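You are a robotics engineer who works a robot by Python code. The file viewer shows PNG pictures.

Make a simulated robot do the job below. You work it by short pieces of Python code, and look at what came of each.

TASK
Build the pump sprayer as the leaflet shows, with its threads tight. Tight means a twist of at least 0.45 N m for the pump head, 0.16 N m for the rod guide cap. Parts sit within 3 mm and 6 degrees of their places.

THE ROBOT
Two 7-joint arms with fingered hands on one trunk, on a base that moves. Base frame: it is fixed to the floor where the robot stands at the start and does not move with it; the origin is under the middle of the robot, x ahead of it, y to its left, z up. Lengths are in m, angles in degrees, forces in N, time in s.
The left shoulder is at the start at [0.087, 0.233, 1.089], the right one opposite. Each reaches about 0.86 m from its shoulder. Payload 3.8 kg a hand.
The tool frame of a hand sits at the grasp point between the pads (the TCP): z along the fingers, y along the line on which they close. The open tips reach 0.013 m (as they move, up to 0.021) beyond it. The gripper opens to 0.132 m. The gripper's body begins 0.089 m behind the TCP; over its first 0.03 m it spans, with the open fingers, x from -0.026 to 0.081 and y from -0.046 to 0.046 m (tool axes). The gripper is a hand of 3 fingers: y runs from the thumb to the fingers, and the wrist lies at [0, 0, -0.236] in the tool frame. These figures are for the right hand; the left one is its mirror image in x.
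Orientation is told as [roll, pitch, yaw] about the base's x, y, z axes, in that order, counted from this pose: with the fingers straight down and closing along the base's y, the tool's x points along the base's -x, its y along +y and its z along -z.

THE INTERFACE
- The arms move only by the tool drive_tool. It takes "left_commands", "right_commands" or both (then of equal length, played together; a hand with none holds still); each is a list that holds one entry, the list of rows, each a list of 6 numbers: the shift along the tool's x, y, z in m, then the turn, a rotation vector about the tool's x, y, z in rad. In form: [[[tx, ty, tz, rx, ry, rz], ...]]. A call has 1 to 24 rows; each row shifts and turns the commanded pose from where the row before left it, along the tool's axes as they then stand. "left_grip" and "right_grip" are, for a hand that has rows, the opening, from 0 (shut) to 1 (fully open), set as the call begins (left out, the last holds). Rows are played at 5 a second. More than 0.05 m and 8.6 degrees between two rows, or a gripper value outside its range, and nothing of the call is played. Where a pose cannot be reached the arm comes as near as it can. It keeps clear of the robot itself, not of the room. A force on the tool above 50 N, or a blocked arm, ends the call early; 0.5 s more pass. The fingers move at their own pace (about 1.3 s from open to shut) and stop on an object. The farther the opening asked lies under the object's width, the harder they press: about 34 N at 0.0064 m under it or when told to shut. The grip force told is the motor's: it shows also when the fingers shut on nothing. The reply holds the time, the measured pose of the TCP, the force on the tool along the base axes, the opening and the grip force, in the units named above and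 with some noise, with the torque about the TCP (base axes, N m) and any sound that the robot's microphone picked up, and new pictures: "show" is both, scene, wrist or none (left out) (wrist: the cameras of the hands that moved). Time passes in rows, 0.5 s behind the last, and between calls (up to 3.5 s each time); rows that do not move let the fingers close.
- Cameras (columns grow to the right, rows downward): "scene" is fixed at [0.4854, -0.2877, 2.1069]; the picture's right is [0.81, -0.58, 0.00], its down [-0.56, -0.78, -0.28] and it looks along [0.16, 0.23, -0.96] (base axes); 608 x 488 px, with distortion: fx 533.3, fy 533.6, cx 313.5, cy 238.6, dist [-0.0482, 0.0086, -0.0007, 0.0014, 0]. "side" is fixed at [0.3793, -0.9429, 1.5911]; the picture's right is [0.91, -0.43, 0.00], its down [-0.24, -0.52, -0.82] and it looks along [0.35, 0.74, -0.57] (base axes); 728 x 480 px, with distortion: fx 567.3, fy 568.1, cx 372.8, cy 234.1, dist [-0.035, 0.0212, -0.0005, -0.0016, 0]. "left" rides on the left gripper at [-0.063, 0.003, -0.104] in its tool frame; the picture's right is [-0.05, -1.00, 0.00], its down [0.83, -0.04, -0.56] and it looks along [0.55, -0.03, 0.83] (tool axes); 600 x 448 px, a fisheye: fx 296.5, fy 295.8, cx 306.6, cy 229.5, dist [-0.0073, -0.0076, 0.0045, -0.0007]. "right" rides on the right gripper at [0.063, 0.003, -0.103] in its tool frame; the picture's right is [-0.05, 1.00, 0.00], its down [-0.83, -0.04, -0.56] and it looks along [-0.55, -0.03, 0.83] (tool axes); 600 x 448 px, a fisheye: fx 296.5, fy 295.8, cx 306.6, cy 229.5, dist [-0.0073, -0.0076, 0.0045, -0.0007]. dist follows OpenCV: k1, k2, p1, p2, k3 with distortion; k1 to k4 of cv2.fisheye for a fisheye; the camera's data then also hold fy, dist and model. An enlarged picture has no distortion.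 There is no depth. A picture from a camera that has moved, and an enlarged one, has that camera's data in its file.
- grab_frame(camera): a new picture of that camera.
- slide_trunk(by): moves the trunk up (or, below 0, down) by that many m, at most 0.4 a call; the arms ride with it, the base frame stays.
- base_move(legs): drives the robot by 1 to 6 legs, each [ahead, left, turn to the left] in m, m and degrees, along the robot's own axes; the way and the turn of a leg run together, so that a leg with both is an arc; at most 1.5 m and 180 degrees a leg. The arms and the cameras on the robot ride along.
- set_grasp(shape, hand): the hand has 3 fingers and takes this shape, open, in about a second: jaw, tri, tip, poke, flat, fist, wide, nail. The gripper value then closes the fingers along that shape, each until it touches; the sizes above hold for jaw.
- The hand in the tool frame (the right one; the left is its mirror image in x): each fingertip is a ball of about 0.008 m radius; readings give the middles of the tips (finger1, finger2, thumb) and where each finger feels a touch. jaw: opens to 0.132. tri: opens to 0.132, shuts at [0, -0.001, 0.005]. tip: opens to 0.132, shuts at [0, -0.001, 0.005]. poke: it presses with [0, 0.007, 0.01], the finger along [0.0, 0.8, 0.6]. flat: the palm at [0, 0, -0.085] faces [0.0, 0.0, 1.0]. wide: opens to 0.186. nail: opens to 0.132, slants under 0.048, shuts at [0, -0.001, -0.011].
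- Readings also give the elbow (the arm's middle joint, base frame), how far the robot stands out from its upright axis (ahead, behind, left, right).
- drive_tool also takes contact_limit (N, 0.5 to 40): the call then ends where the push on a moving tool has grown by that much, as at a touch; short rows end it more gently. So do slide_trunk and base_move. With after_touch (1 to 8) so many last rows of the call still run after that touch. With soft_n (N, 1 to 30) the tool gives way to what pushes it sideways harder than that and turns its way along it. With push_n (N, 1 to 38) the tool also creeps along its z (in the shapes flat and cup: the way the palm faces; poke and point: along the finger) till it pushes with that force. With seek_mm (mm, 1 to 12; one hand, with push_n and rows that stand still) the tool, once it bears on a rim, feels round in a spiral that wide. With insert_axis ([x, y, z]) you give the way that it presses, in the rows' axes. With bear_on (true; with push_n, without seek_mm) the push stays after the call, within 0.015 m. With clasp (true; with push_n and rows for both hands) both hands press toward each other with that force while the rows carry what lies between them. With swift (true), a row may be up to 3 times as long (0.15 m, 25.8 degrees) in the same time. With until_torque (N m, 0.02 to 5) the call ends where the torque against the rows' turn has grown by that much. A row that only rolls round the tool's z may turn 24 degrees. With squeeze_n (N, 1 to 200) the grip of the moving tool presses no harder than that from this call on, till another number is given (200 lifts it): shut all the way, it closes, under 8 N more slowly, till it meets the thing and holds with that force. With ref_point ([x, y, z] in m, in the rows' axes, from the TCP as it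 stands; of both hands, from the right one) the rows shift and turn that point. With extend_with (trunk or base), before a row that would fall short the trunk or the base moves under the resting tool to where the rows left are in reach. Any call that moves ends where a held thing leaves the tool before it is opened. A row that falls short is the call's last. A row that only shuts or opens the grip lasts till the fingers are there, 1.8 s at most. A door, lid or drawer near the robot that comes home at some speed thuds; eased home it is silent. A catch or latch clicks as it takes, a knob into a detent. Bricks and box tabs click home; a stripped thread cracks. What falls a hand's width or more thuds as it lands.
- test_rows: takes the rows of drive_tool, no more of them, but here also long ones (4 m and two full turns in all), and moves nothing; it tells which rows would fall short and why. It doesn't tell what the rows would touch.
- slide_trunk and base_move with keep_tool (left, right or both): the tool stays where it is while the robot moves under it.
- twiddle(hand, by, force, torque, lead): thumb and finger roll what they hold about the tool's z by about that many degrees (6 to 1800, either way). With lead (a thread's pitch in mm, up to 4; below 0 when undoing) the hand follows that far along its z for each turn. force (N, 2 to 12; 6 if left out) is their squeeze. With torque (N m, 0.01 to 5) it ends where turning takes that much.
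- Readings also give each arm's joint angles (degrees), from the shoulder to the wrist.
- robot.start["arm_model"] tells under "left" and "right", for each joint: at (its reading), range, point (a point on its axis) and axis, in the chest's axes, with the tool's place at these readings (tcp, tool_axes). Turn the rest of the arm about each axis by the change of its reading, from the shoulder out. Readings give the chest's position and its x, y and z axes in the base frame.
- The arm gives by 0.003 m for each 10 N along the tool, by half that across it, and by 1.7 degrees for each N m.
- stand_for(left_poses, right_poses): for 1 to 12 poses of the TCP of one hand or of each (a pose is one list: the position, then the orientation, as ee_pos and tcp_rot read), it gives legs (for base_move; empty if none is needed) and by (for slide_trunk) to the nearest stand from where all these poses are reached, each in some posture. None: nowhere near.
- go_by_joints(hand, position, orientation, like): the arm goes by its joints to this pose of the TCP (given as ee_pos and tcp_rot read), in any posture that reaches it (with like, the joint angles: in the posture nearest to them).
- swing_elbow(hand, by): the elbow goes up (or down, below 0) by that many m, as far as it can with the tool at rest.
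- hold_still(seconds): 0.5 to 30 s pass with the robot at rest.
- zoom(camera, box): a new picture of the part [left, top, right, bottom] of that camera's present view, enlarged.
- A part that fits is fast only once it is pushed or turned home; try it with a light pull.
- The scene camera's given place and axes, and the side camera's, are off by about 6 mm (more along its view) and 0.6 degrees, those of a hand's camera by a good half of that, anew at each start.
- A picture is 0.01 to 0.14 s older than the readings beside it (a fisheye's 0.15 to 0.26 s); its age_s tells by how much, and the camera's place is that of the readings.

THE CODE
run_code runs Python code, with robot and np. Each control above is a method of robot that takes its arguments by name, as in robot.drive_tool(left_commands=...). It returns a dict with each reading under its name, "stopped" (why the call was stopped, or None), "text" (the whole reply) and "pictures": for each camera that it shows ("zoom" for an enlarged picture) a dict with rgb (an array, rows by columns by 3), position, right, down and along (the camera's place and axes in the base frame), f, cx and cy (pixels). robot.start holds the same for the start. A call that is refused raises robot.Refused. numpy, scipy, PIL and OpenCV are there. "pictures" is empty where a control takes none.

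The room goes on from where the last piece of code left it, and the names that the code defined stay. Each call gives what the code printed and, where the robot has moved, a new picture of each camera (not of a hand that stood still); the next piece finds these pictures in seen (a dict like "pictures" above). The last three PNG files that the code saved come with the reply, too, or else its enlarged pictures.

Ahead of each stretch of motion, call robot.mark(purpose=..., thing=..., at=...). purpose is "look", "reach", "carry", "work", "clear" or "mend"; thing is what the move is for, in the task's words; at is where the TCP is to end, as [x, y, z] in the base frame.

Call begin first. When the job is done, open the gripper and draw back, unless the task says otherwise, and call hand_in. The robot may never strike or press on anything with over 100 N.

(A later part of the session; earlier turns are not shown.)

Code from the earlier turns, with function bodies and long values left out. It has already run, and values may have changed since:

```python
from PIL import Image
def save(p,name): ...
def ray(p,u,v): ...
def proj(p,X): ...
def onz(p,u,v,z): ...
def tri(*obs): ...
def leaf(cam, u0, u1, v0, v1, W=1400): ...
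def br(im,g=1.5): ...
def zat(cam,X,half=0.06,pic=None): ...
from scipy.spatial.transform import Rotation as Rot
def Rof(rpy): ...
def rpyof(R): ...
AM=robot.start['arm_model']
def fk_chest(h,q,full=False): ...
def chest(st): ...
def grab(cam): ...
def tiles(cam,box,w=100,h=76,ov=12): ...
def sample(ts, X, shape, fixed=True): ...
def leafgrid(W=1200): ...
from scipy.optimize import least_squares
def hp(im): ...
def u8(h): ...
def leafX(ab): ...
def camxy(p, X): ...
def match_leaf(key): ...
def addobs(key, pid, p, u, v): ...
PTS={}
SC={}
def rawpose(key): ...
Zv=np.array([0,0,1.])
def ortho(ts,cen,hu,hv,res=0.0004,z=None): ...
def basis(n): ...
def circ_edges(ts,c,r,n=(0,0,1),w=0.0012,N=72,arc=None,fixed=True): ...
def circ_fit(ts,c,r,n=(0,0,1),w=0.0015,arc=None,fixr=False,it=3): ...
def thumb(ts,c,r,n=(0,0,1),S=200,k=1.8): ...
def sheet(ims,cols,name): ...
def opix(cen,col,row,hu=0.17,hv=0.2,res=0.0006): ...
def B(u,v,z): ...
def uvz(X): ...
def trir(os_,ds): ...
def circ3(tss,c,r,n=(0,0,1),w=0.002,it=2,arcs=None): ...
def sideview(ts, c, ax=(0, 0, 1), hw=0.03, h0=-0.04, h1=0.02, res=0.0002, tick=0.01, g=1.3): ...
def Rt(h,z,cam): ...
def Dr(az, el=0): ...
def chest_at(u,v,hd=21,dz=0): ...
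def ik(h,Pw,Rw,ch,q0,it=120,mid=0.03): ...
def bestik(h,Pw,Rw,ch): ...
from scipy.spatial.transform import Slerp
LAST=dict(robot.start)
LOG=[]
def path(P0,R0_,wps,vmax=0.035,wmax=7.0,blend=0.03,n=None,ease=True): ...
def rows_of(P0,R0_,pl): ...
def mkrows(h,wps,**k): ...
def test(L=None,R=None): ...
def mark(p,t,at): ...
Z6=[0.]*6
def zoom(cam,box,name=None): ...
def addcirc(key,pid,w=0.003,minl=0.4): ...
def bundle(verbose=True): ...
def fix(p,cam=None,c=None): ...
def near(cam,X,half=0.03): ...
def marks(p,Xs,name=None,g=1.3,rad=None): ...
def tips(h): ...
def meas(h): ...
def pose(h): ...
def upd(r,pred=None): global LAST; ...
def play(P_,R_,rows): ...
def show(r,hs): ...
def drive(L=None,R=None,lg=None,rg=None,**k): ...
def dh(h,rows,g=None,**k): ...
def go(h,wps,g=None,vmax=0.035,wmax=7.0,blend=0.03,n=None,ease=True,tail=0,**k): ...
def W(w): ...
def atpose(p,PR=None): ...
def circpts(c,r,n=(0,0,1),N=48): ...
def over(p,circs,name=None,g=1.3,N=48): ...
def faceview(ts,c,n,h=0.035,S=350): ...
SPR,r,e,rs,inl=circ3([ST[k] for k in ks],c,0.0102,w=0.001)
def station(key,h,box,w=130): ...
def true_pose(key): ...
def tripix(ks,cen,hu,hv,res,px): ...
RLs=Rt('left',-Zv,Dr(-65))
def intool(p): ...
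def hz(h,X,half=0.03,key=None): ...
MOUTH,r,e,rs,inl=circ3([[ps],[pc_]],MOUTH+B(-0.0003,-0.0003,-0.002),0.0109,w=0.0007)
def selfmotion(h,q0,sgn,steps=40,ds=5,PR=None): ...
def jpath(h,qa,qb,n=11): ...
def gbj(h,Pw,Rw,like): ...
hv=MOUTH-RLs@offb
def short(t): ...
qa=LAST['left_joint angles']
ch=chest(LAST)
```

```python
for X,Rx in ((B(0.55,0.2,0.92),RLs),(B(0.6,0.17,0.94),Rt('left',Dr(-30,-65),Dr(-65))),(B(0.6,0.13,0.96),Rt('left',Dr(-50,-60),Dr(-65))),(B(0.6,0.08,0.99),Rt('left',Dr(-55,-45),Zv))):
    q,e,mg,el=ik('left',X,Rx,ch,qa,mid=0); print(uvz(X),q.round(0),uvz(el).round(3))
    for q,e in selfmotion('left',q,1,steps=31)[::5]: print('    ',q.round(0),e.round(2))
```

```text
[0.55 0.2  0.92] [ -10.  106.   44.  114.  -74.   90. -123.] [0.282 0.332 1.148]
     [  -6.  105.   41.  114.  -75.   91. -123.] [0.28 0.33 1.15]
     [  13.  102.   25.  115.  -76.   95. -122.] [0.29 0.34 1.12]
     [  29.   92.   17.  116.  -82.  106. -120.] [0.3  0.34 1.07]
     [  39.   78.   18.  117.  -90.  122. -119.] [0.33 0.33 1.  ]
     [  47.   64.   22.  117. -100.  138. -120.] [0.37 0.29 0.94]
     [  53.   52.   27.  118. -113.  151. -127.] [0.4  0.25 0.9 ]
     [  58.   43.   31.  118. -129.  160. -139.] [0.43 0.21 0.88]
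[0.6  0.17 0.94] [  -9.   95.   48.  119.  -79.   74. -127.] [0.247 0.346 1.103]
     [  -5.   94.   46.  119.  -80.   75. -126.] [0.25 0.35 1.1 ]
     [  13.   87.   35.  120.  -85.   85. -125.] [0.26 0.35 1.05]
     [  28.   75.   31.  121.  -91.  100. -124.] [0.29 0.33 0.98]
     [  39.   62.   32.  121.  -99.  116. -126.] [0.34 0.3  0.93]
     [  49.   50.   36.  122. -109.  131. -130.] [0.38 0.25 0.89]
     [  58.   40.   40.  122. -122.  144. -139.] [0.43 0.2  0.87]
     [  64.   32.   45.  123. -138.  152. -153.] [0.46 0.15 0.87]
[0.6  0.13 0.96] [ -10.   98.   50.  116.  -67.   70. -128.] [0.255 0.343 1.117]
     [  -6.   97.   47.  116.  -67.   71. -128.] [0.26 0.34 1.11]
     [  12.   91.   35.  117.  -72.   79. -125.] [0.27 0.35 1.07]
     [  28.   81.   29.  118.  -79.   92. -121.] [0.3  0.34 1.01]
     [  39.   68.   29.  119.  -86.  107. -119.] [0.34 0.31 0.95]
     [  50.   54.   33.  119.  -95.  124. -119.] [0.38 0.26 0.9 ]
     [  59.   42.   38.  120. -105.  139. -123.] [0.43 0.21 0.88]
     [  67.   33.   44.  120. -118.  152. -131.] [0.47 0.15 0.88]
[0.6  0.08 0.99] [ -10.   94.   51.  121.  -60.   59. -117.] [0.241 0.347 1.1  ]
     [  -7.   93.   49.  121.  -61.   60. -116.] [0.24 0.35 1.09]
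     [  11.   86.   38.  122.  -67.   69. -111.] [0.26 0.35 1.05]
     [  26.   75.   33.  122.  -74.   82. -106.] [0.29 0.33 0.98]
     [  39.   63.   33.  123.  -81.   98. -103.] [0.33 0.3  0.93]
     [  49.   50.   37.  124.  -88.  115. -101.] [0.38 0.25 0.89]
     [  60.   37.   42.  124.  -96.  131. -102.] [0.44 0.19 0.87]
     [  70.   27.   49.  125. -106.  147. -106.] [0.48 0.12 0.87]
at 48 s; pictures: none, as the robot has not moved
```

```python
def track(h,q0,pl,wts=np.ones(7),mid=0.0,sub=4,verbose=False,ch=None):
    c,Rc=ch or chest(LAST); q=np.array(q0,float); rg=np.array(AM[h]['range']); m=rg.mean(1); hw=(rg[:,1]-rg[:,0])/2; Wi=np.diag(1/np.array(wts,float))
    P0,A0=fk_chest(h,q); out=[]
    for Pw,Rw in pl:
        Pt=Rc.T@(Pw-c); Rg=Rc.T@Rw
        for k in range(sub+2):
            P_,A,pts,ax=fk_chest(h,q,True); e=np.r_[Pt-P_,0.3*Rot.from_matrix(Rg@A.T).as_rotvec()]/max(1,sub-k)
            J=np.vstack([np.cross(ax,P_-pts).T,0.3*ax.T]); Wk=Wi.copy()
            for it in range(3):
                Ji=Wk@J.T@np.linalg.inv(J@Wk@J.T+1e-5*np.eye(6)); s=(q-m)/hw
                dq=np.degrees(Ji@e+(np.eye(7)-Ji@J)@(-mid*s**3)); bad=(q+dq>rg[:,1])|(q+dq<rg[:,0])
                if not bad.any(): break
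                Wk[bad,bad]=1e-6
            q=np.clip(q+dq,rg[:,0],rg[:,1])
        P_,A,pts,ax=fk_chest(h,q,True); out.append((q.copy(),np.linalg.norm(Pt-P_),uvz(c+Rc@pts[3])))
    return out
seq=[(np.array(l['left_ee_pos']),Rof(l['left_tcp_rot']),l['left_joint angles']) for l in LOG if 'left_ee_pos' in l][1:]
for a,b in zip(seq[:-1],seq[1:]):
    if np.linalg.norm(a[0]-b[0])<0.03: continue
    pl=path(a[0],a[1],[(b[0],b[1])])
    print(np.round(b[2]),track('left',a[2],pl)[-1][0].round(0),track('left',a[2],pl,mid=0.02)[-1][0].round(0))
```

```text
[101.  99. -77. 116. -81.  80. -50.] [103.  99. -79. 116. -81.  79. -49.] [101.  99. -76. 116. -81.  80. -49.]
[131.  53. -71.  89. -70. 104. -22.] [131.  53. -71.  88. -70. 104. -22.] [132.  53. -72.  88. -70. 103. -22.]
[ 105.   90.  -73.   84.  -86.   72. -159.] [ 104.   90.  -71.   84.  -87.   73. -159.] [ 105.   90.  -73.   84.  -86.   73. -159.]
[ 101.   86.  -74.   81.  -88.   66. -159.] [ 101.   86.  -75.   81.  -88.   66. -159.] [ 101.   86.  -74.   81.  -88.   67. -159.]
[  88.   96.  -48.  127.    0.    9. -166.] [  86.   96.  -45.  127.   -6.    9. -159.] [  81.   94.  -38.  127.  -21.   10. -145.]
[  58.   84.  -28.  128.  -31.    8. -152.] [  62.   86.  -33.  128.  -10.    7. -172.] [  61.   86.  -32.  128.  -14.    7. -169.]
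[  32.   82.    0.  129.  -34.   20. -150.] [  33.   84.   -2.  129.  -26.   18. -157.] [  33.   82.   -0.  129.  -32.   19. -151.]
[ -16.  146.   38.  110.  -54.   60. -111.] [ 89.  76. -46. 117. -85. 101. -93.] [ 91.  77. -48. 117. -84.  99. -93.]
[ -24.  144.   44.  112.  -62.   59. -106.] [ -20.  147.   38.  111.  -58.   56. -108.] [ -22.  146.   40.  111.  -60.   57. -107.]
[ -16.  136.   51.  108.  -57.   78. -110.] [ -12.  137.   47.  108.  -56.   76. -111.] [ -13.  137.   47.  108.  -56.   76. -111.]
at 48 s; pictures: none, as the robot has not moved
```

```python
X1,R1=B(0.605,0.10,0.98),Rt('left',Dr(-55,-52),Dr(-65))
q1=track('left',qa,path(*pose('left'),[(X1,R1)]),mid=0.02)[-1]; print(q1)
sm=selfmotion('left',q1[0],1,steps=31)
for j in (8,12,15):
    q,e=sm[j]; print('swing to',q.round(0),e.round(3))
    for wps in ([(B(0.63,-0.06,1.07),Slerp([0,1],Rot.from_matrix([R1,RLs]))(0.4).as_matrix()),(hv+0.012*Zv,RLs)],[(B(0.63,-0.06,1.07),RLs),(hv+0.012*Zv,RLs)]):
        o=track('left',q,path(X1,R1,wps),mid=0.02); print('   ',[tuple(int(x) for x in a[0][[0,1,2,5]]) for a in o[::2]],round(max(a[1] for a in o),4))
```

```text
(array([  -7.8998,   97.2428,   48.6586,  116.6665,  -60.8828,   64.5743, -129.4158]), np.float64(5.095227801236031e-07), array([0.2551, 0.3437, 1.1127]))
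swing to [  23.   84.   31.  118.  -72.   81. -122.] [0.286 0.342 1.029]
    [(26, 88, 26, 78), (71, 100, -18, 73), (96, 81, -29, 92), (112, 67, -41, 103), (123, 53, -53, 112)] 0.0
    [(27, 90, 25, 78), (10, 129, 28, 63), (-9, 144, 55, 79), (-31, 136, 91, 90), (0, 140, 49, 69)] 0.2643
swing to [  34.   74.   29.  119.  -78.   93. -118.] [0.314 0.326 0.979]
    [(36, 77, 25, 90), (63, 87, -1, 86), (92, 77, -22, 97), (109, 64, -37, 106), (123, 53, -53, 112)] 0.0
    [(38, 79, 22, 90), (80, 83, -16, 98), (108, 69, -40, 112), (124, 58, -56, 114), (128, 50, -60, 112)] 0.0
swing to [  41.   66.   30.  119.  -82.  102. -117.] [0.341 0.306 0.944]
    [(43, 69, 25, 99), (63, 78, 3, 95), (89, 73, -18, 101), (108, 62, -34, 109), (122, 51, -50, 114)] 0.0
    [(44, 71, 23, 100), (77, 78, -9, 103), (108, 69, -39, 112), (124, 58, -55, 114), (128, 50, -60, 112)] 0.0
at 48 s; pictures: none, as the robot has not moved
```

```python
mark('mend','blue valve',X1)
go('left',[(X1,R1)])
r=upd(robot.swing_elbow(hand='left',by=-0.13)); show(r,['left']); print(uvz(LAST['left_elbow']))
wps=[(B(0.63,-0.06,1.07),Slerp([0,1],Rot.from_matrix([R1,RLs]))(0.45).as_matrix()),(hv+0.015*Zv,RLs),(hv,RLs,0.012)]
rows=mkrows('left',wps,blend=0.015)+[Z6]; r=test(rows)
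o=track('left',LAST['left_joint angles'],path(*pose('left'),wps),mid=0.02); print([tuple(int(x) for x in a[0][[0,1,2,5]]) for a in o[::2]])
if 'every row' in r['text']:
    mark('carry','blue valve',hv); dh('left',rows)
```

```text
left t 49.9 uvz [0.6052 0.0999 0.979 ] rot [9.6, -36.8, -50.1] F [0.8 0.4 1.2] M [-0.04 -0.01  0.01] w 0.0123 g 7.5 q [-11.0, 97.9, 50.9, 116.6, -60.2, 63.8, -130.2]
  | left_touch: [[-0.0082, 0.0114, 0.005], [0.0066, 0.0071, 0.0051], [0.0007, -0.0083, 0.004]]
left t 51.7 uvz [0.6054 0.0998 0.9788] rot [9.5, -36.7, -50.0] F [-0.8  0.1 -0.3] M [ 0.    0.01 -0.01] w 0.0122 g 7.1 q [31.9, 76.3, 28.9, 118.8, -76.3, 90.1, -119.1]
  | left_touch: [[-0.007, 0.0094, 0.0051], [0.0074, 0.0075, 0.0048], [0.0, -0.0081, 0.0039]]
[0.3077 0.3307 0.9893]
every row is in reach
left fingertips at the last pose, as now bent (base frame): [[0.681, 0.11, 1.057], [0.661, 0.124, 1.057], [0.651, 0.097, 1.058]]
[(34, 80, 24, 87), (65, 90, -5, 84), (94, 77, -25, 97), (112, 63, -39, 107), (124, 52, -54, 113), (126, 50, -59, 111)]
left t 54.3 uvz [ 0.6567 -0.1367  1.0623] rot [-0.2, -0.1, -44.2] F [ 0.5 -0.5 -0.3] M [0.01 0.03 0.02] w 0.0112 g 8.2 q [131.4, 52.7, -66.9, 87.9, -70.1, 107.5, -85.9]
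  | left_touch: [[-0.0084, 0.0098, 0.0051], [0.0075, 0.0078, 0.0049], [0.0004, -0.0078, 0.004]]
at 54 s; pictures: scene, left, side
```

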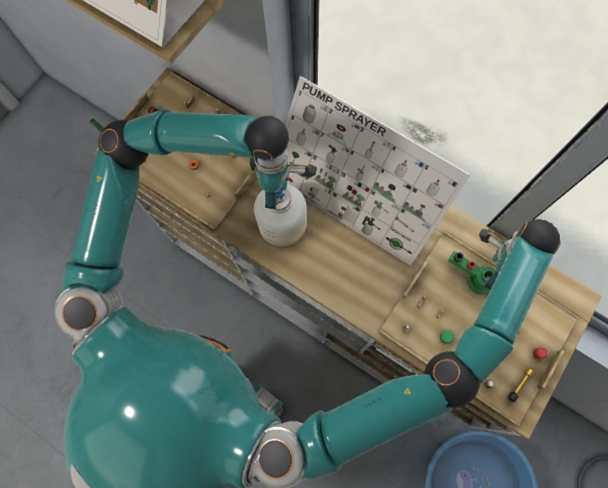

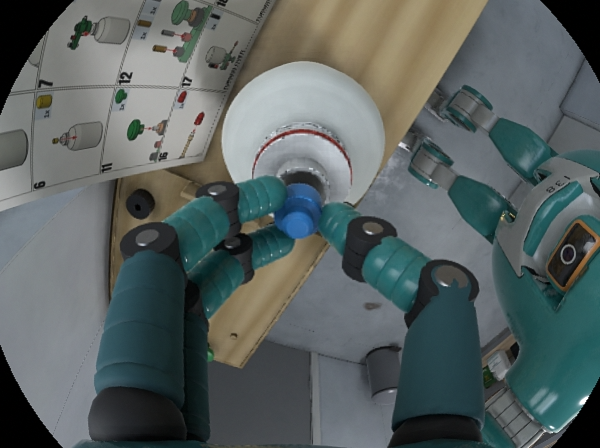

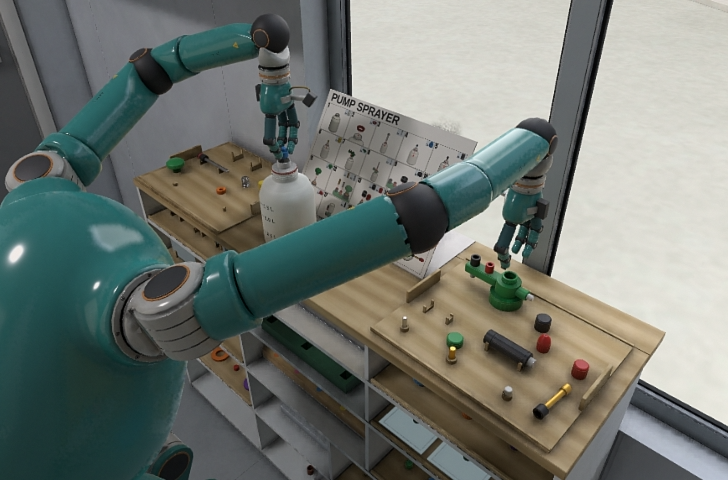

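```python
P_,R_=pose('left')
station('left10','left',[0,0,270,210]); match_leaf('left10'); bundle(False); print(SC['left10']*1e3)
pl=hz('left',MOUTH+0.015*Zv,0.03,'left10'); ps=near('side',MOUTH+0.012*Zv,0.03); pc_=near('scene',MOUTH+0.012*Zv,0.03)
b0=P_+R_@np.array([-0.0018,0.0022,-0.0053])
cs=[(b0,0.0045),(b0-0.0074*Zv,0.0095),(MOUTH,0.0109),(MOUTH+0.001*Zv,0.014),(b0-0.02*Zv,0.01)]
over(pl,cs,'a.png')
Image.fromarray(sideview([ps],MOUTH,hw=0.025,h0=-0.015,h1=0.04,res=0.0001,tick=0.005)).save('b.png')
over(pc_,cs,'c.png')
```

```text
left10 573 84 [0.1222 0.2206]
[-0.2439  0.5025 -0.38   -0.5044  1.305   0.6548]
at 54 s; pictures: a.png, b.png, c.png
```

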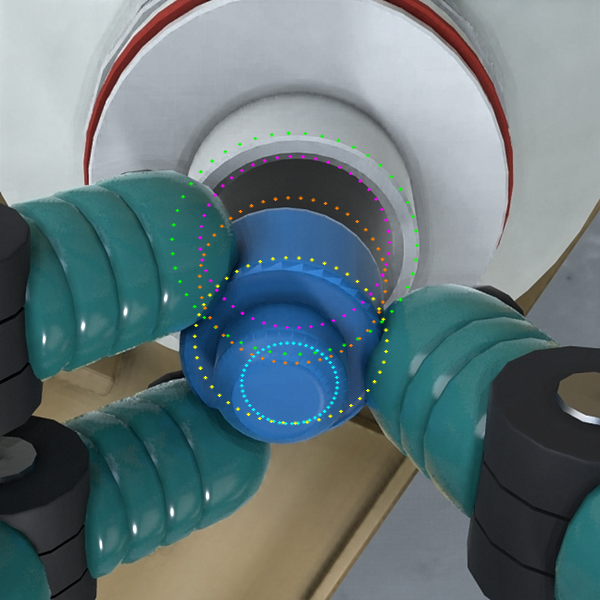

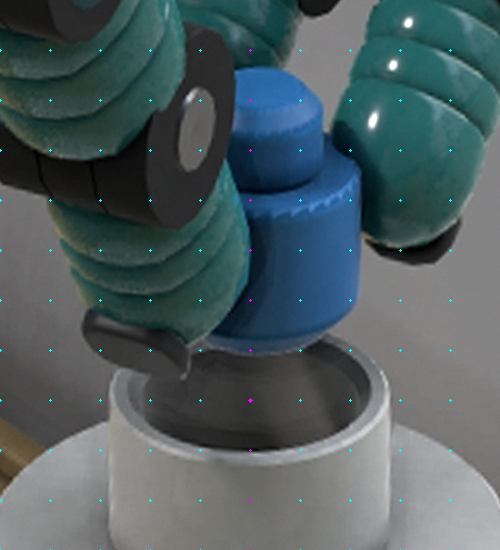

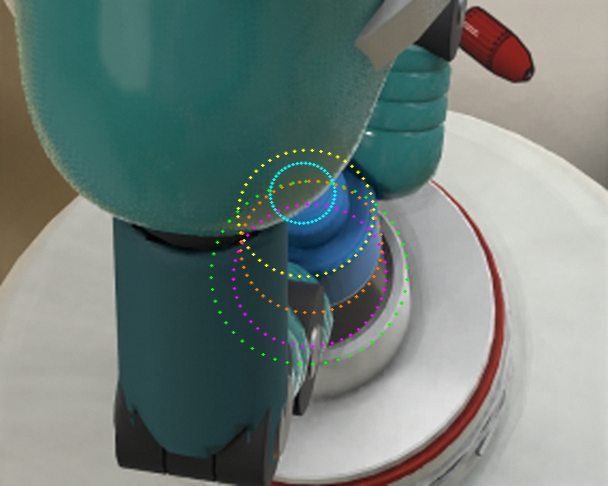

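```python
P_,R_=pose('left'); d=B(-0.00125,-0.0003,0); tg=P_+d; tg[2]=1.0495
mark('carry','blue valve',tg)
r=go('left',[(P_+d-0.004*Zv,None),(tg,None)],vmax=0.003,blend=0,ease=False,contact_limit=2.5,tail=1)
ps=near('side',MOUTH+0.012*Zv,0.03)
Image.fromarray(sideview([ps],MOUTH,hw=0.025,h0=-0.015,h1=0.04,res=0.0001,tick=0.005)).save('b.png'); save(near('left',MOUTH+0.005*Zv,0.03),'a.png')
```

```text
STOPPED: stopped in row 6 (left hand): the force on the tool changed by as much as was asked; the commanded pose now lies on the row's line, as far along as the tool got
left t 56.1 uvz [ 0.6545 -0.1376  1.0524] rot [0.1, -0.2, -44.2] F [-0.1  0.1  1.3] M [-0.01  0.01  0.05] w 0.0112 g 8.4 q [135.7, 54.7, -75.2, 89.8, -66.4, 101.6, -87.0]
  | left_touch: [[-0.0079, 0.01, 0.0054], [0.0074, 0.0061, 0.006], [-0.0003, -0.0084, 0.0039]]
  | stopped in row 6 (left hand): the force on the tool changed by as much as was asked; the commanded pose now lies on the row's line, as far along as the tool got
at 56 s; pictures: scene, left, side, b.png, a.png
```

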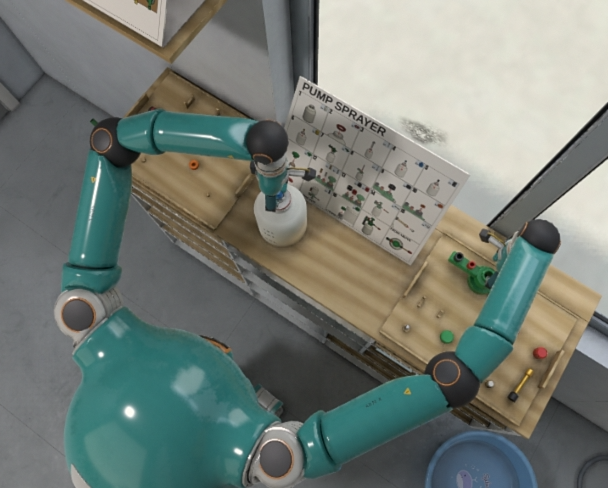

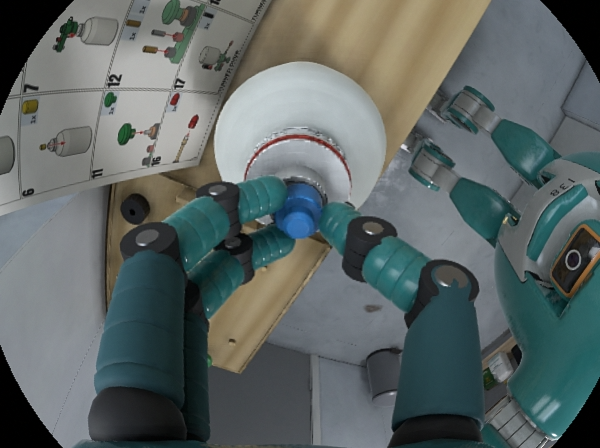

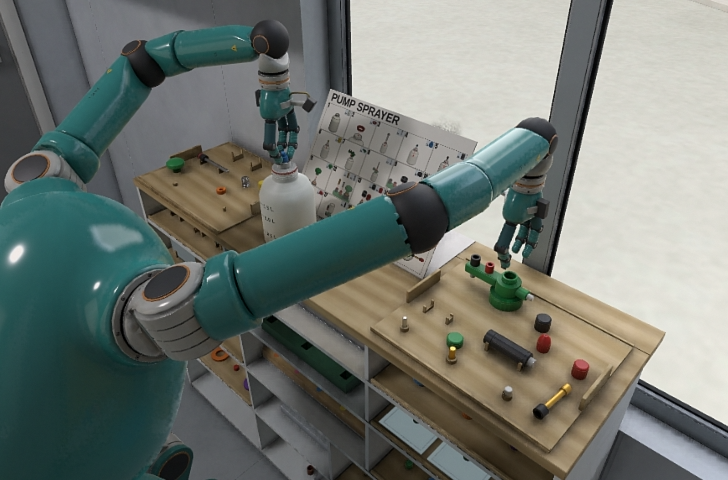

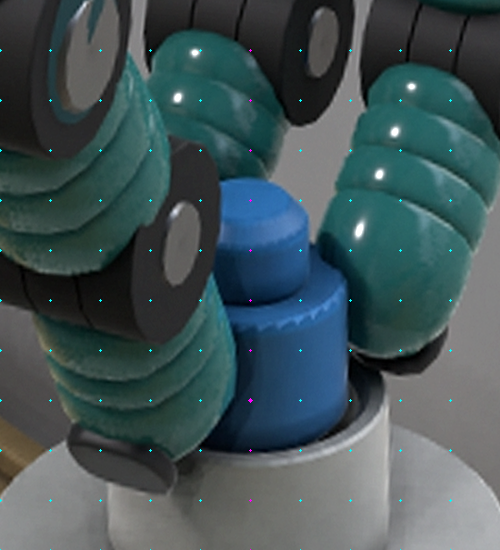

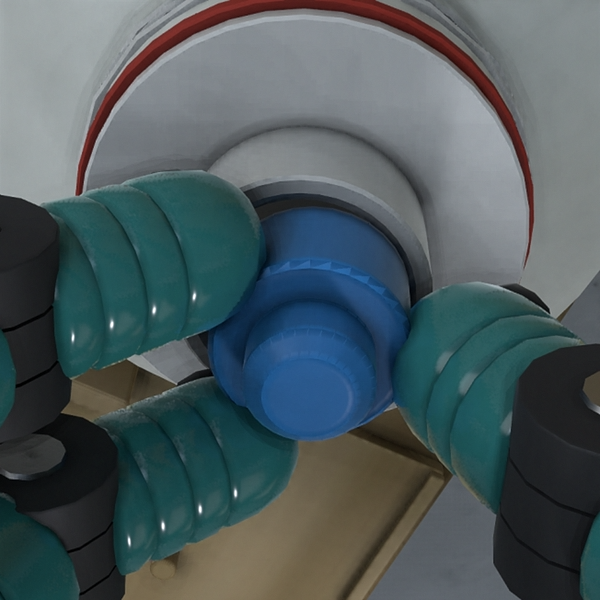

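```python
mark('clear','blue valve',pose('left')[0]+0.003*Zv)
dh('left',[[0,0,-0.001,0,0,0],Z6,Z6],W(0.034))
save(near('left',MOUTH+0.005*Zv,0.03),'a.png')
```

```text
left t 57.1 uvz [ 0.6542 -0.1372  1.0534] rot [-0.2, -0.2, -44.2] F [ 0.3 -0.3 -0.5] M [0.   0.01 0.01] w 0.031 g 0.0 q [135.7, 54.7, -75.2, 89.7, -66.4, 101.7, -87.0]
  | left_mean force: [0.03, 0.23, 0.03]
  | right_mean force: [-0.06, -0.1, 0.12]
  | heard: thud
at 57 s; pictures: scene, left, side, a.png
```

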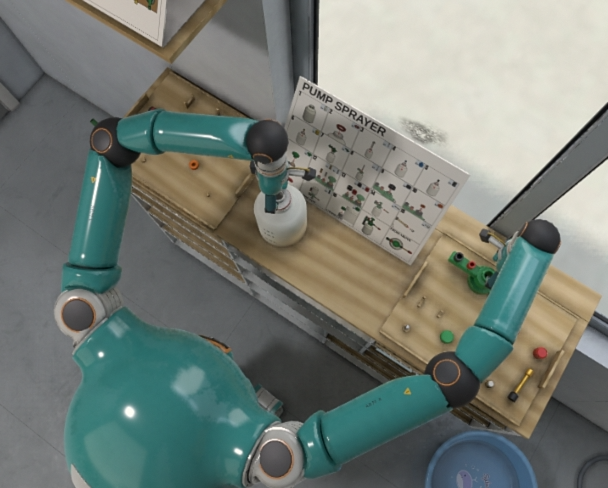

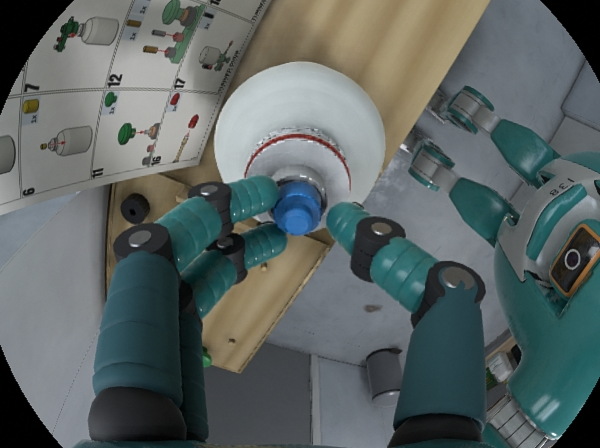

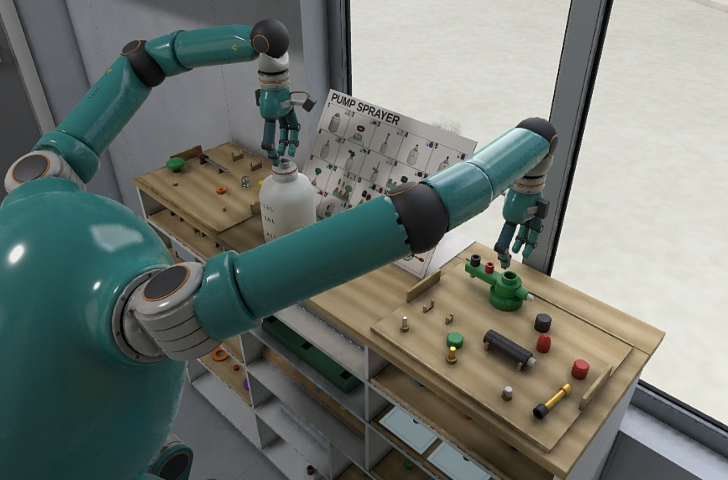

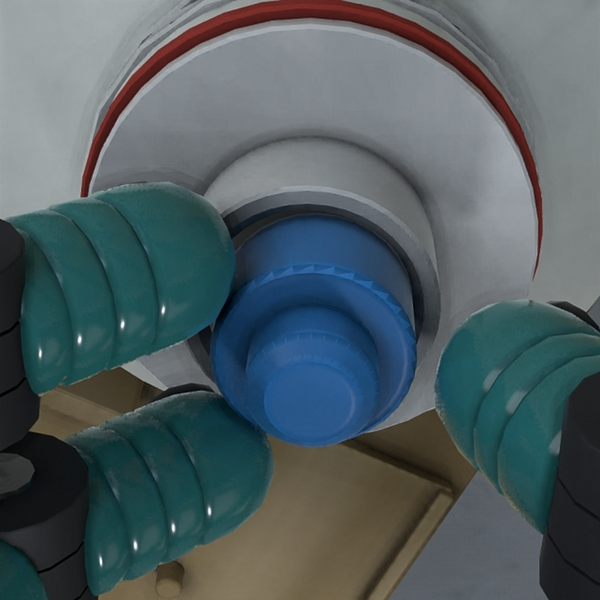

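```python
P_,R_=pose('left')
camt=fix(intool(pl))['position']
look=MOUTH-RLs@camt; look[2]=1.062
mark('reach','spring',SPR)
go('left',[(P_+0.012*Zv,RLs,0.012),(look,RLs)],vmax=0.025,blend=0.008,tail=1)
p=hz('left',MOUTH,0.02); Image.fromarray(br(p['rgb'],2.2)).save('a.png')
save(near('side',MOUTH,0.03),'b.png')
```

```text
left t 58.4 uvz [ 0.6305 -0.0783  1.0611] rot [-0.1, -0.3, -44.2] F [ 0.7 -0.1 -0.2] M [ 0.03 -0.01  0.03] w 0.0328 g 0.1 q [134.2, 65.4, -72.5, 98.8, -64.6, 103.6, -87.8]
at 58 s; pictures: scene, left, side, a.png, b.png
```

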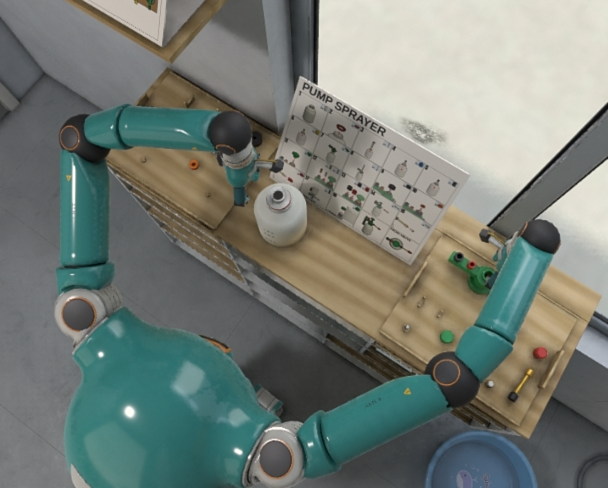

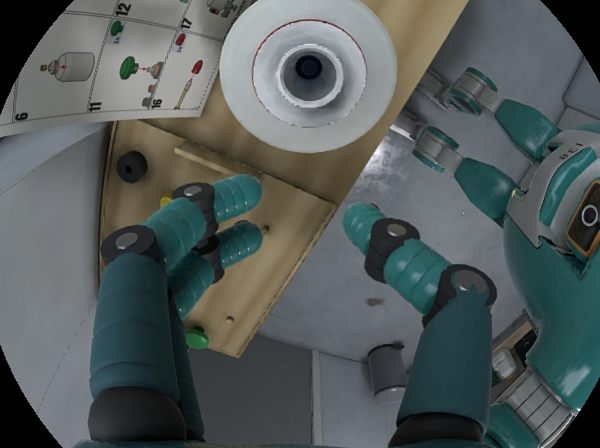

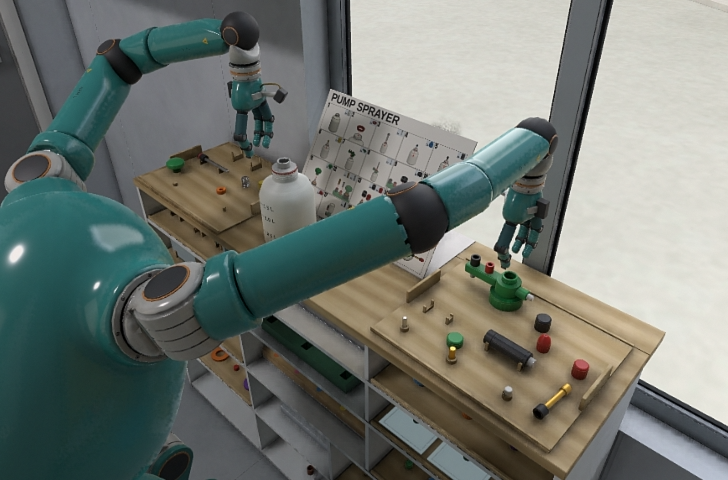

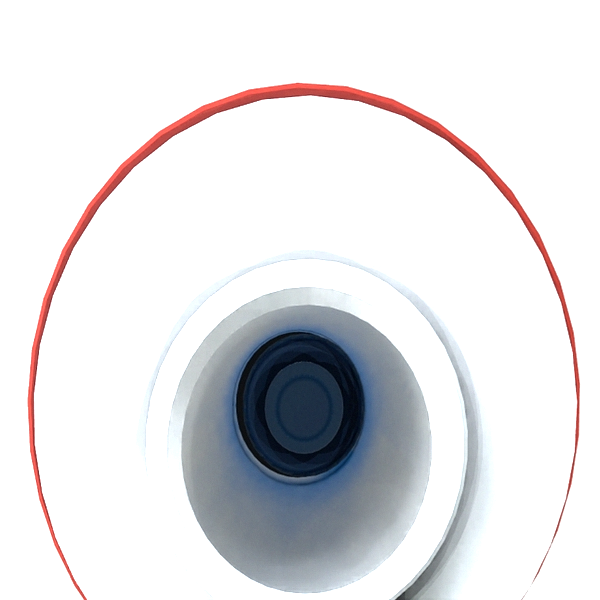

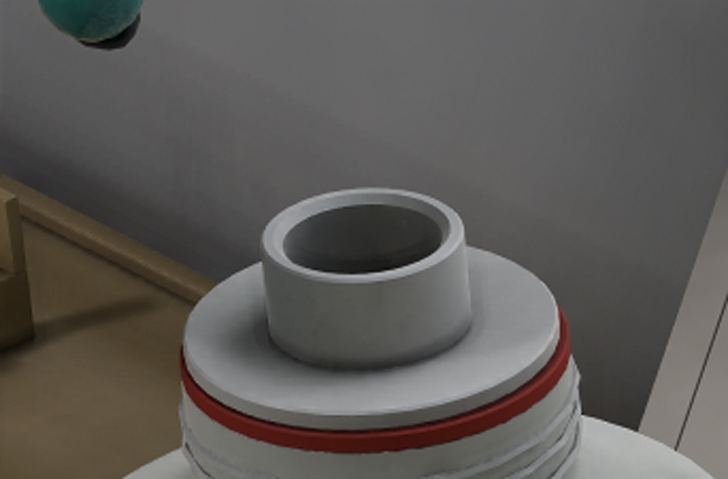

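```python
def gop(h,wps,g=None,tail=1,**k):
    # test, predict the posture, then drive
    kw={a:k.pop(a) for a in ('vmax','wmax','blend') if a in k}
    rows=mkrows(h,wps,**kw)+[Z6]*tail
    r=robot.test_rows(**{h+'_commands':[rows]})
    if 'every row' not in r['text']: print('NOT RUN',r['text']); return None
    return dh(h,rows,g,**k)
def pred(h,wps,q=None,PR=None,**kw):
    o=track(h,LAST[h+'_joint angles'] if q is None else q,path(*(PR or pose(h)),wps,**kw),mid=0.02)
    for a in o[::max(1,len(o)//5)]+[o[-1]]: print('   ',a[0].round(0),round(a[1],4),a[2].round(2))
    return o[-1][0]
pre=SPR.copy(); pre[2]=0.90
wps=[(B(0.66,0.04,1.0),RLs),(pre+0.025*Zv,RLs),(pre,RLs,0.02)]
pred('left',wps); gop('left',wps)
def findtop(h,X,r,w=0.0015,half=0.025,name='a.png',extra=()):
    p=hz(h,X,half); P_,R_=pose(h); c,rf,inl=circ_fit([p],X,r,w=w,it=4)
    print('fit',uvz(c).round(4),'r %.2f inl %.2f'%(rf*1e3,inl),'shift',(uvz(c-X)*1e3).round(1),'tool',R_.T@(c-P_))
    over(p,[(c,rf)]+[(c+dz*Zv,rr) for dz,rr in extra],name); return c
c=findtop('left',SPR,0.0098)
```

```text
[133.  67. -73. 100. -65. 103. -89.] 0.0 [0.49 0.19 1.21]
    [128.  75. -74. 101. -69. 101. -98.] 0.0 [0.47 0.23 1.19]
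    [ 122.   80.  -75.   99.  -73.   99. -107.] 0.0 [0.45 0.25 1.17]
    [ 117.   81.  -77.   92.  -77.   95. -117.] 0.0 [0.45 0.26 1.15]
    [ 112.   80.  -78.   87.  -79.   91. -123.] 0.0 [0.46 0.26 1.14]
    [ 111.   80.  -78.   87.  -80.   89. -123.] 0.0 [0.46 0.26 1.13]
left t 60.8 uvz [0.7224 0.1248 0.9003] rot [0.2, 0.4, -44.1] F [-0.7  0.7 -0.9] M [-0.01 -0.02  0.  ] w 0.0328 g 0.0 q [113.4, 80.3, -80.4, 87.0, -78.9, 89.1, -123.0]
fit [0.7222 0.1239 0.8714] r 9.90 inl 0.36 shift [-0.4 -0.8  0. ] tool [-0.0009 -0.0007  0.0289]
at 61 s; pictures: scene, left, side, a.png
```

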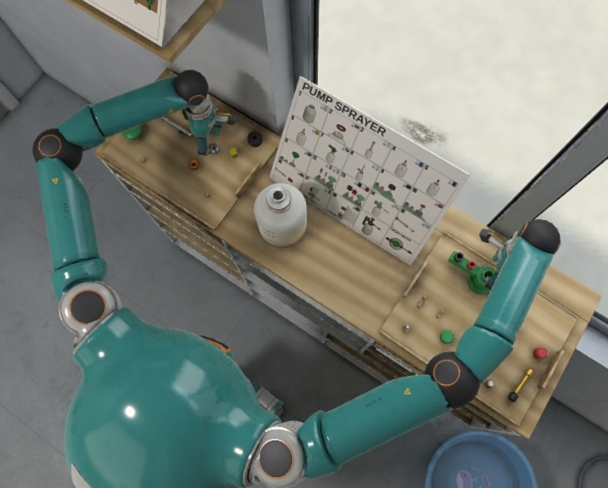

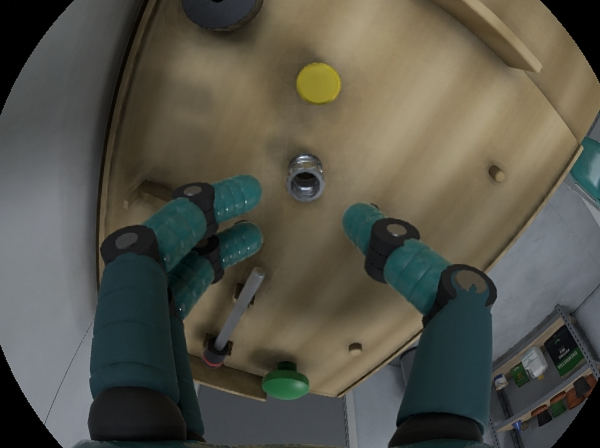

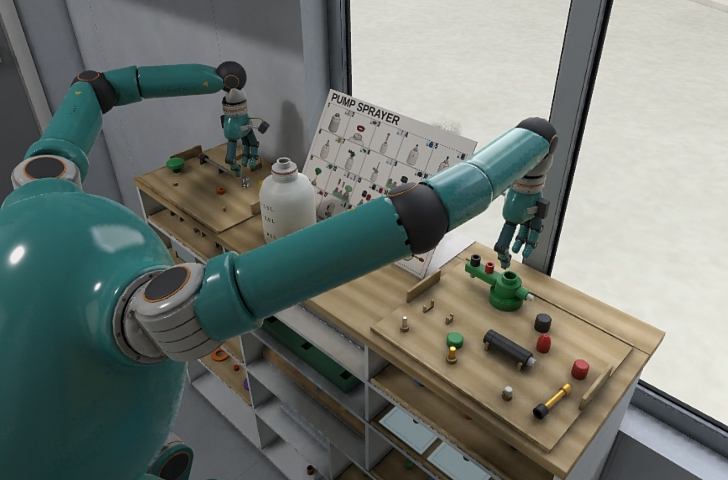

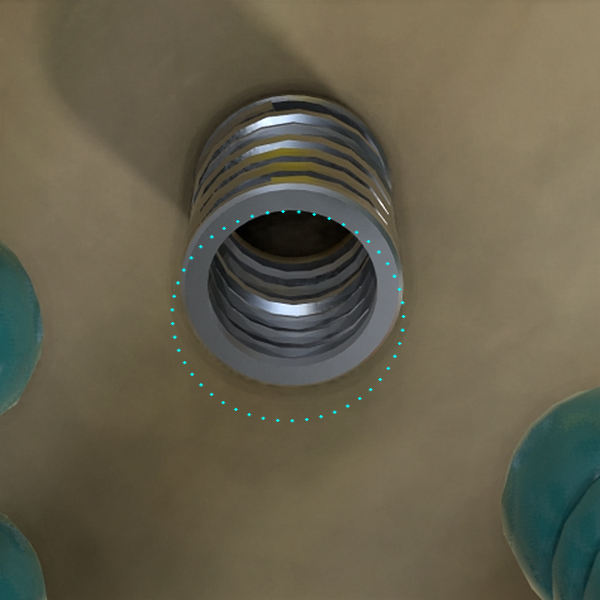

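```python
print(grab('left')['age_s'])
def rest(t=0.5,hs=()):
    r=upd(robot.hold_still(seconds=t)); show(r,hs); return r
rest()
c=findtop('left',SPR,0.0098,w=0.002)
cy=findtop('left',PTS['pyellow'],0.0097,name='b.png')
```

```text
0.242
  | left_mean force: [0.11, -0.12, -0.11]
  | right_mean force: [0.15, 0.05, -0.07]
fit [0.7221 0.1234 0.8714] r 9.77 inl 0.82 shift [-0.5 -1.2  0. ] tool [-0.0012 -0.0009  0.0289]
fit [0.7405 0.0756 0.8678] r 10.27 inl 0.83 shift [-0.7 -0.6  0. ] tool [-0.0524 -0.0044  0.0324]
at 61 s; pictures: scene, side, a.png, b.png
```

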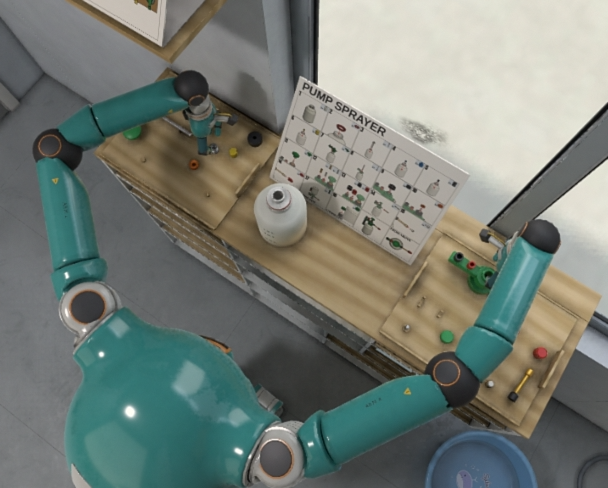

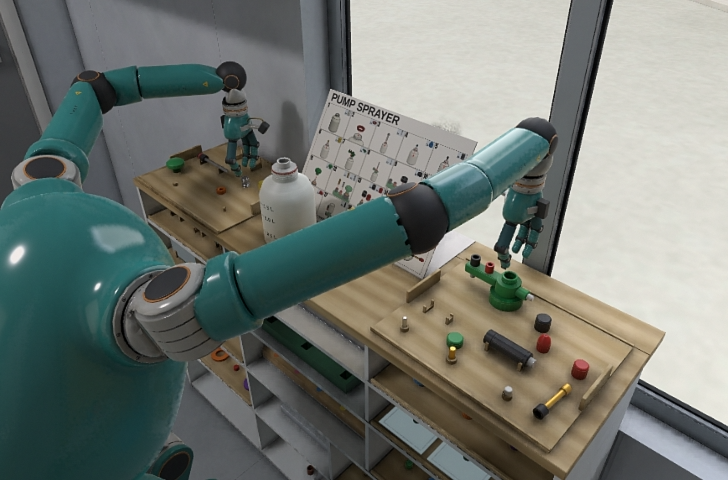

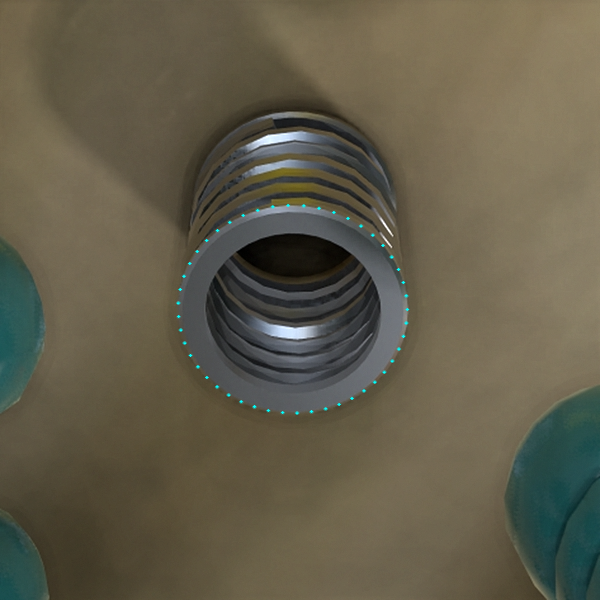

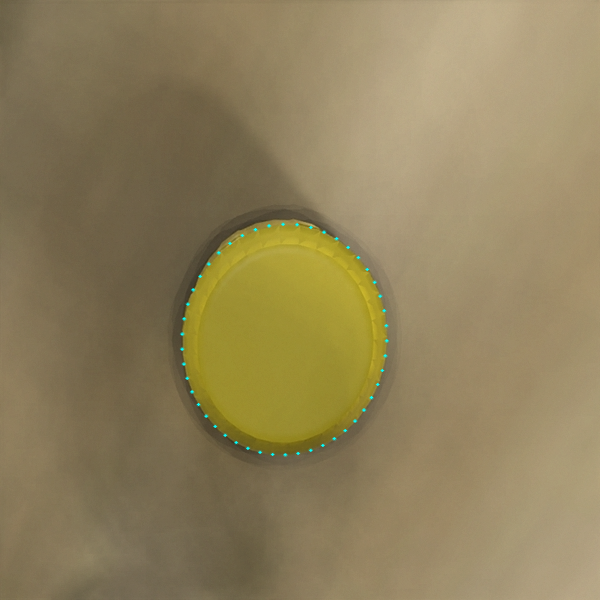

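```python
def gop(h,wps,g=None,tail=3,**k):
    kw={a:k.pop(a) for a in ('vmax','wmax','blend') if a in k}
    rows=mkrows(h,wps,**kw); rows+=[Z6]*min(tail,24-len(rows))
    r=robot.test_rows(**{h+'_commands':[rows]})
    if 'every row' not in r['text']: print('NOT RUN',r['text']); return None
    return dh(h,rows,g,**k)
YEL=cy.copy()
P_,R_=pose('left'); g=c-RLs@np.array([0,0.002,0]); g[2]=0.871
mark('reach','spring',g)
go('left',[(g+0.012*Zv,RLs),(g,RLs)],vmax=0.012,blend=0.004)
dh('left',[Z6],0,squeeze_n=8); print(LAST['left_fingertips'])
def centre3(h,r):
    # axis of a round part from the three fingertips (tool x, y)
    T=np.array(LAST[h+'_fingertips'])[:,:2]
    f=lambda x: np.linalg.norm(T-x[:2],axis=1)-x[2]-np.array([0,0,0.0003])
    s=least_squares(f,[0,0,r+0.007]).x; return s
s=centre3('left',0.01); print(s)
```

```text
left t 62.4 uvz [0.7201 0.1224 0.8711] rot [0.2, -0.3, -43.6] F [0.1 0.1 0. ] M [ 0.01 -0.04  0.01] w 0.0328 g 0.0 q [110.2, 80.3, -80.7, 88.8, -80.0, 85.1, -121.6]
left t 63.7 uvz [0.72   0.1225 0.8713] rot [0.2, -0.3, -43.6] F [ 0.7 -0.3 -0.4] M [ 0.04  0.   -0.01] w 0.0114 g 8.0 q [110.2, 80.4, -80.7, 88.8, -80.0, 85.1, -121.6]
  | left_mean force: [0.28, 0.01, 0.29]
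  | left_touch: [[-0.0068, 0.0105, 0.005], [0.0065, 0.0103, 0.0045], [0.0001, -0.0067, 0.0032]]
  | right_mean force: [0.12, 0.02, 0.09]
[[-0.012, 0.0142, 0.0044], [0.012, 0.0148, 0.0049], [-0.0001, -0.0133, 0.0041]]
[0.0003 0.0034 0.0164]
at 64 s; pictures: scene, left, side
```

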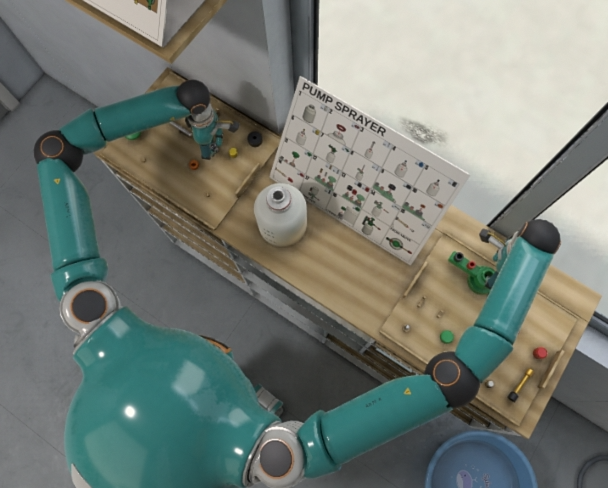

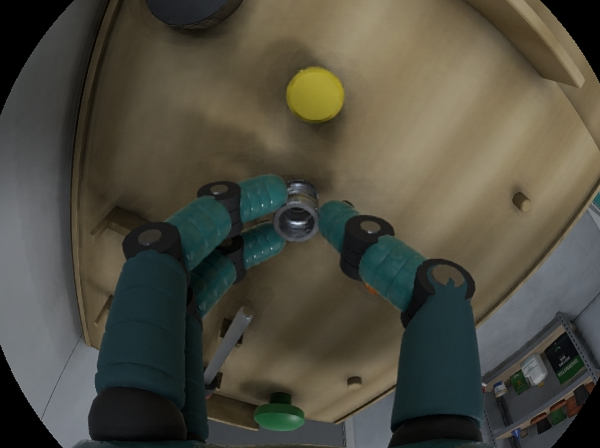

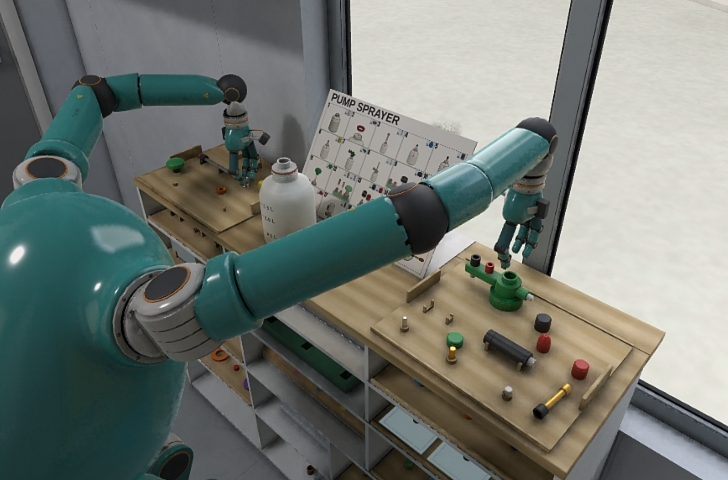

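```python
ML=B(0.6583,-0.1370,0)
def over_mouth(off,z,thing):
    P_,R_=pose('left'); hv=ML-RLs@np.array([off[0],off[1],0]); hv[2]=z
    mark('carry',thing,hv)
    return gop('left',[(P_+0.04*Zv,RLs,0.025),(B(0.66,0.03,1.02),RLs),(B(0.652,-0.07,z+0.016),RLs),(hv+0.012*Zv,RLs),(hv,RLs,0.012)],blend=0.02)
over_mouth(s,1.069,'spring')
def align(topz,r,w=0.0015,mouth=None,mr=0.0109,h='left'):
    mouth=MOUTH if mouth is None else mouth
    P_,R_=pose(h); s=centre3(h,r); t0=P_+R_@np.array([s[0],s[1],topz])
    pl=hz(h,mouth+0.015*Zv,0.035)
    c,rf,inl=circ_fit([pl],t0,r,w=w,it=4)
    fl,rfl,inl2=circ_fit([pl],mouth-0.014*Zv,0.0262,w=0.0015,arc=(-10,140),fixr=True,it=3)
    print('part',uvz(c),'r %.2f inl %.2f'%(rf*1e3,inl),'tool',R_.T@(c-P_),'tips',s)
    a=over(pl,[(c,rf),(mouth,mr),(mouth+0.0012*Zv,0.0138),(mouth-0.014*Zv,0.0265)])
    b=sideview([near('side',mouth+0.015*Zv,0.035)],mouth,hw=0.025,h0=-0.015,h1=0.045,res=0.0001,tick=0.005)
    Image.fromarray(np.hstack([a,b[:600]])).save('a.png'); return c,pl
c,pl=align(0,0.0098)
```

```text
left t 67.3 uvz [ 0.6565 -0.1383  1.0698] rot [-0.3, 0.2, -44.0] F [-0.6  0.2  0.1] M [ 0.01  0.04 -0.02] w 0.0115 g 7.7 q [139.8, 54.1, -78.4, 86.5, -63.7, 102.2, -89.0]
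  | left_mean force: [-0.19, -0.32, 0.2]
  | left_touch: [[-0.0072, 0.0111, 0.0045], [0.0071, 0.0112, 0.0048], [-0.0003, -0.006, 0.0039]]
  | right_mean force: [-0.21, 0.39, 0.14]
part [ 0.6594 -0.1359  1.0698] r 9.59 inl 0.72 tool [ 0.001   0.0036 -0.    ] tips [0.0007 0.0034 0.0164]
at 67 s; pictures: scene, left, side, a.png
```

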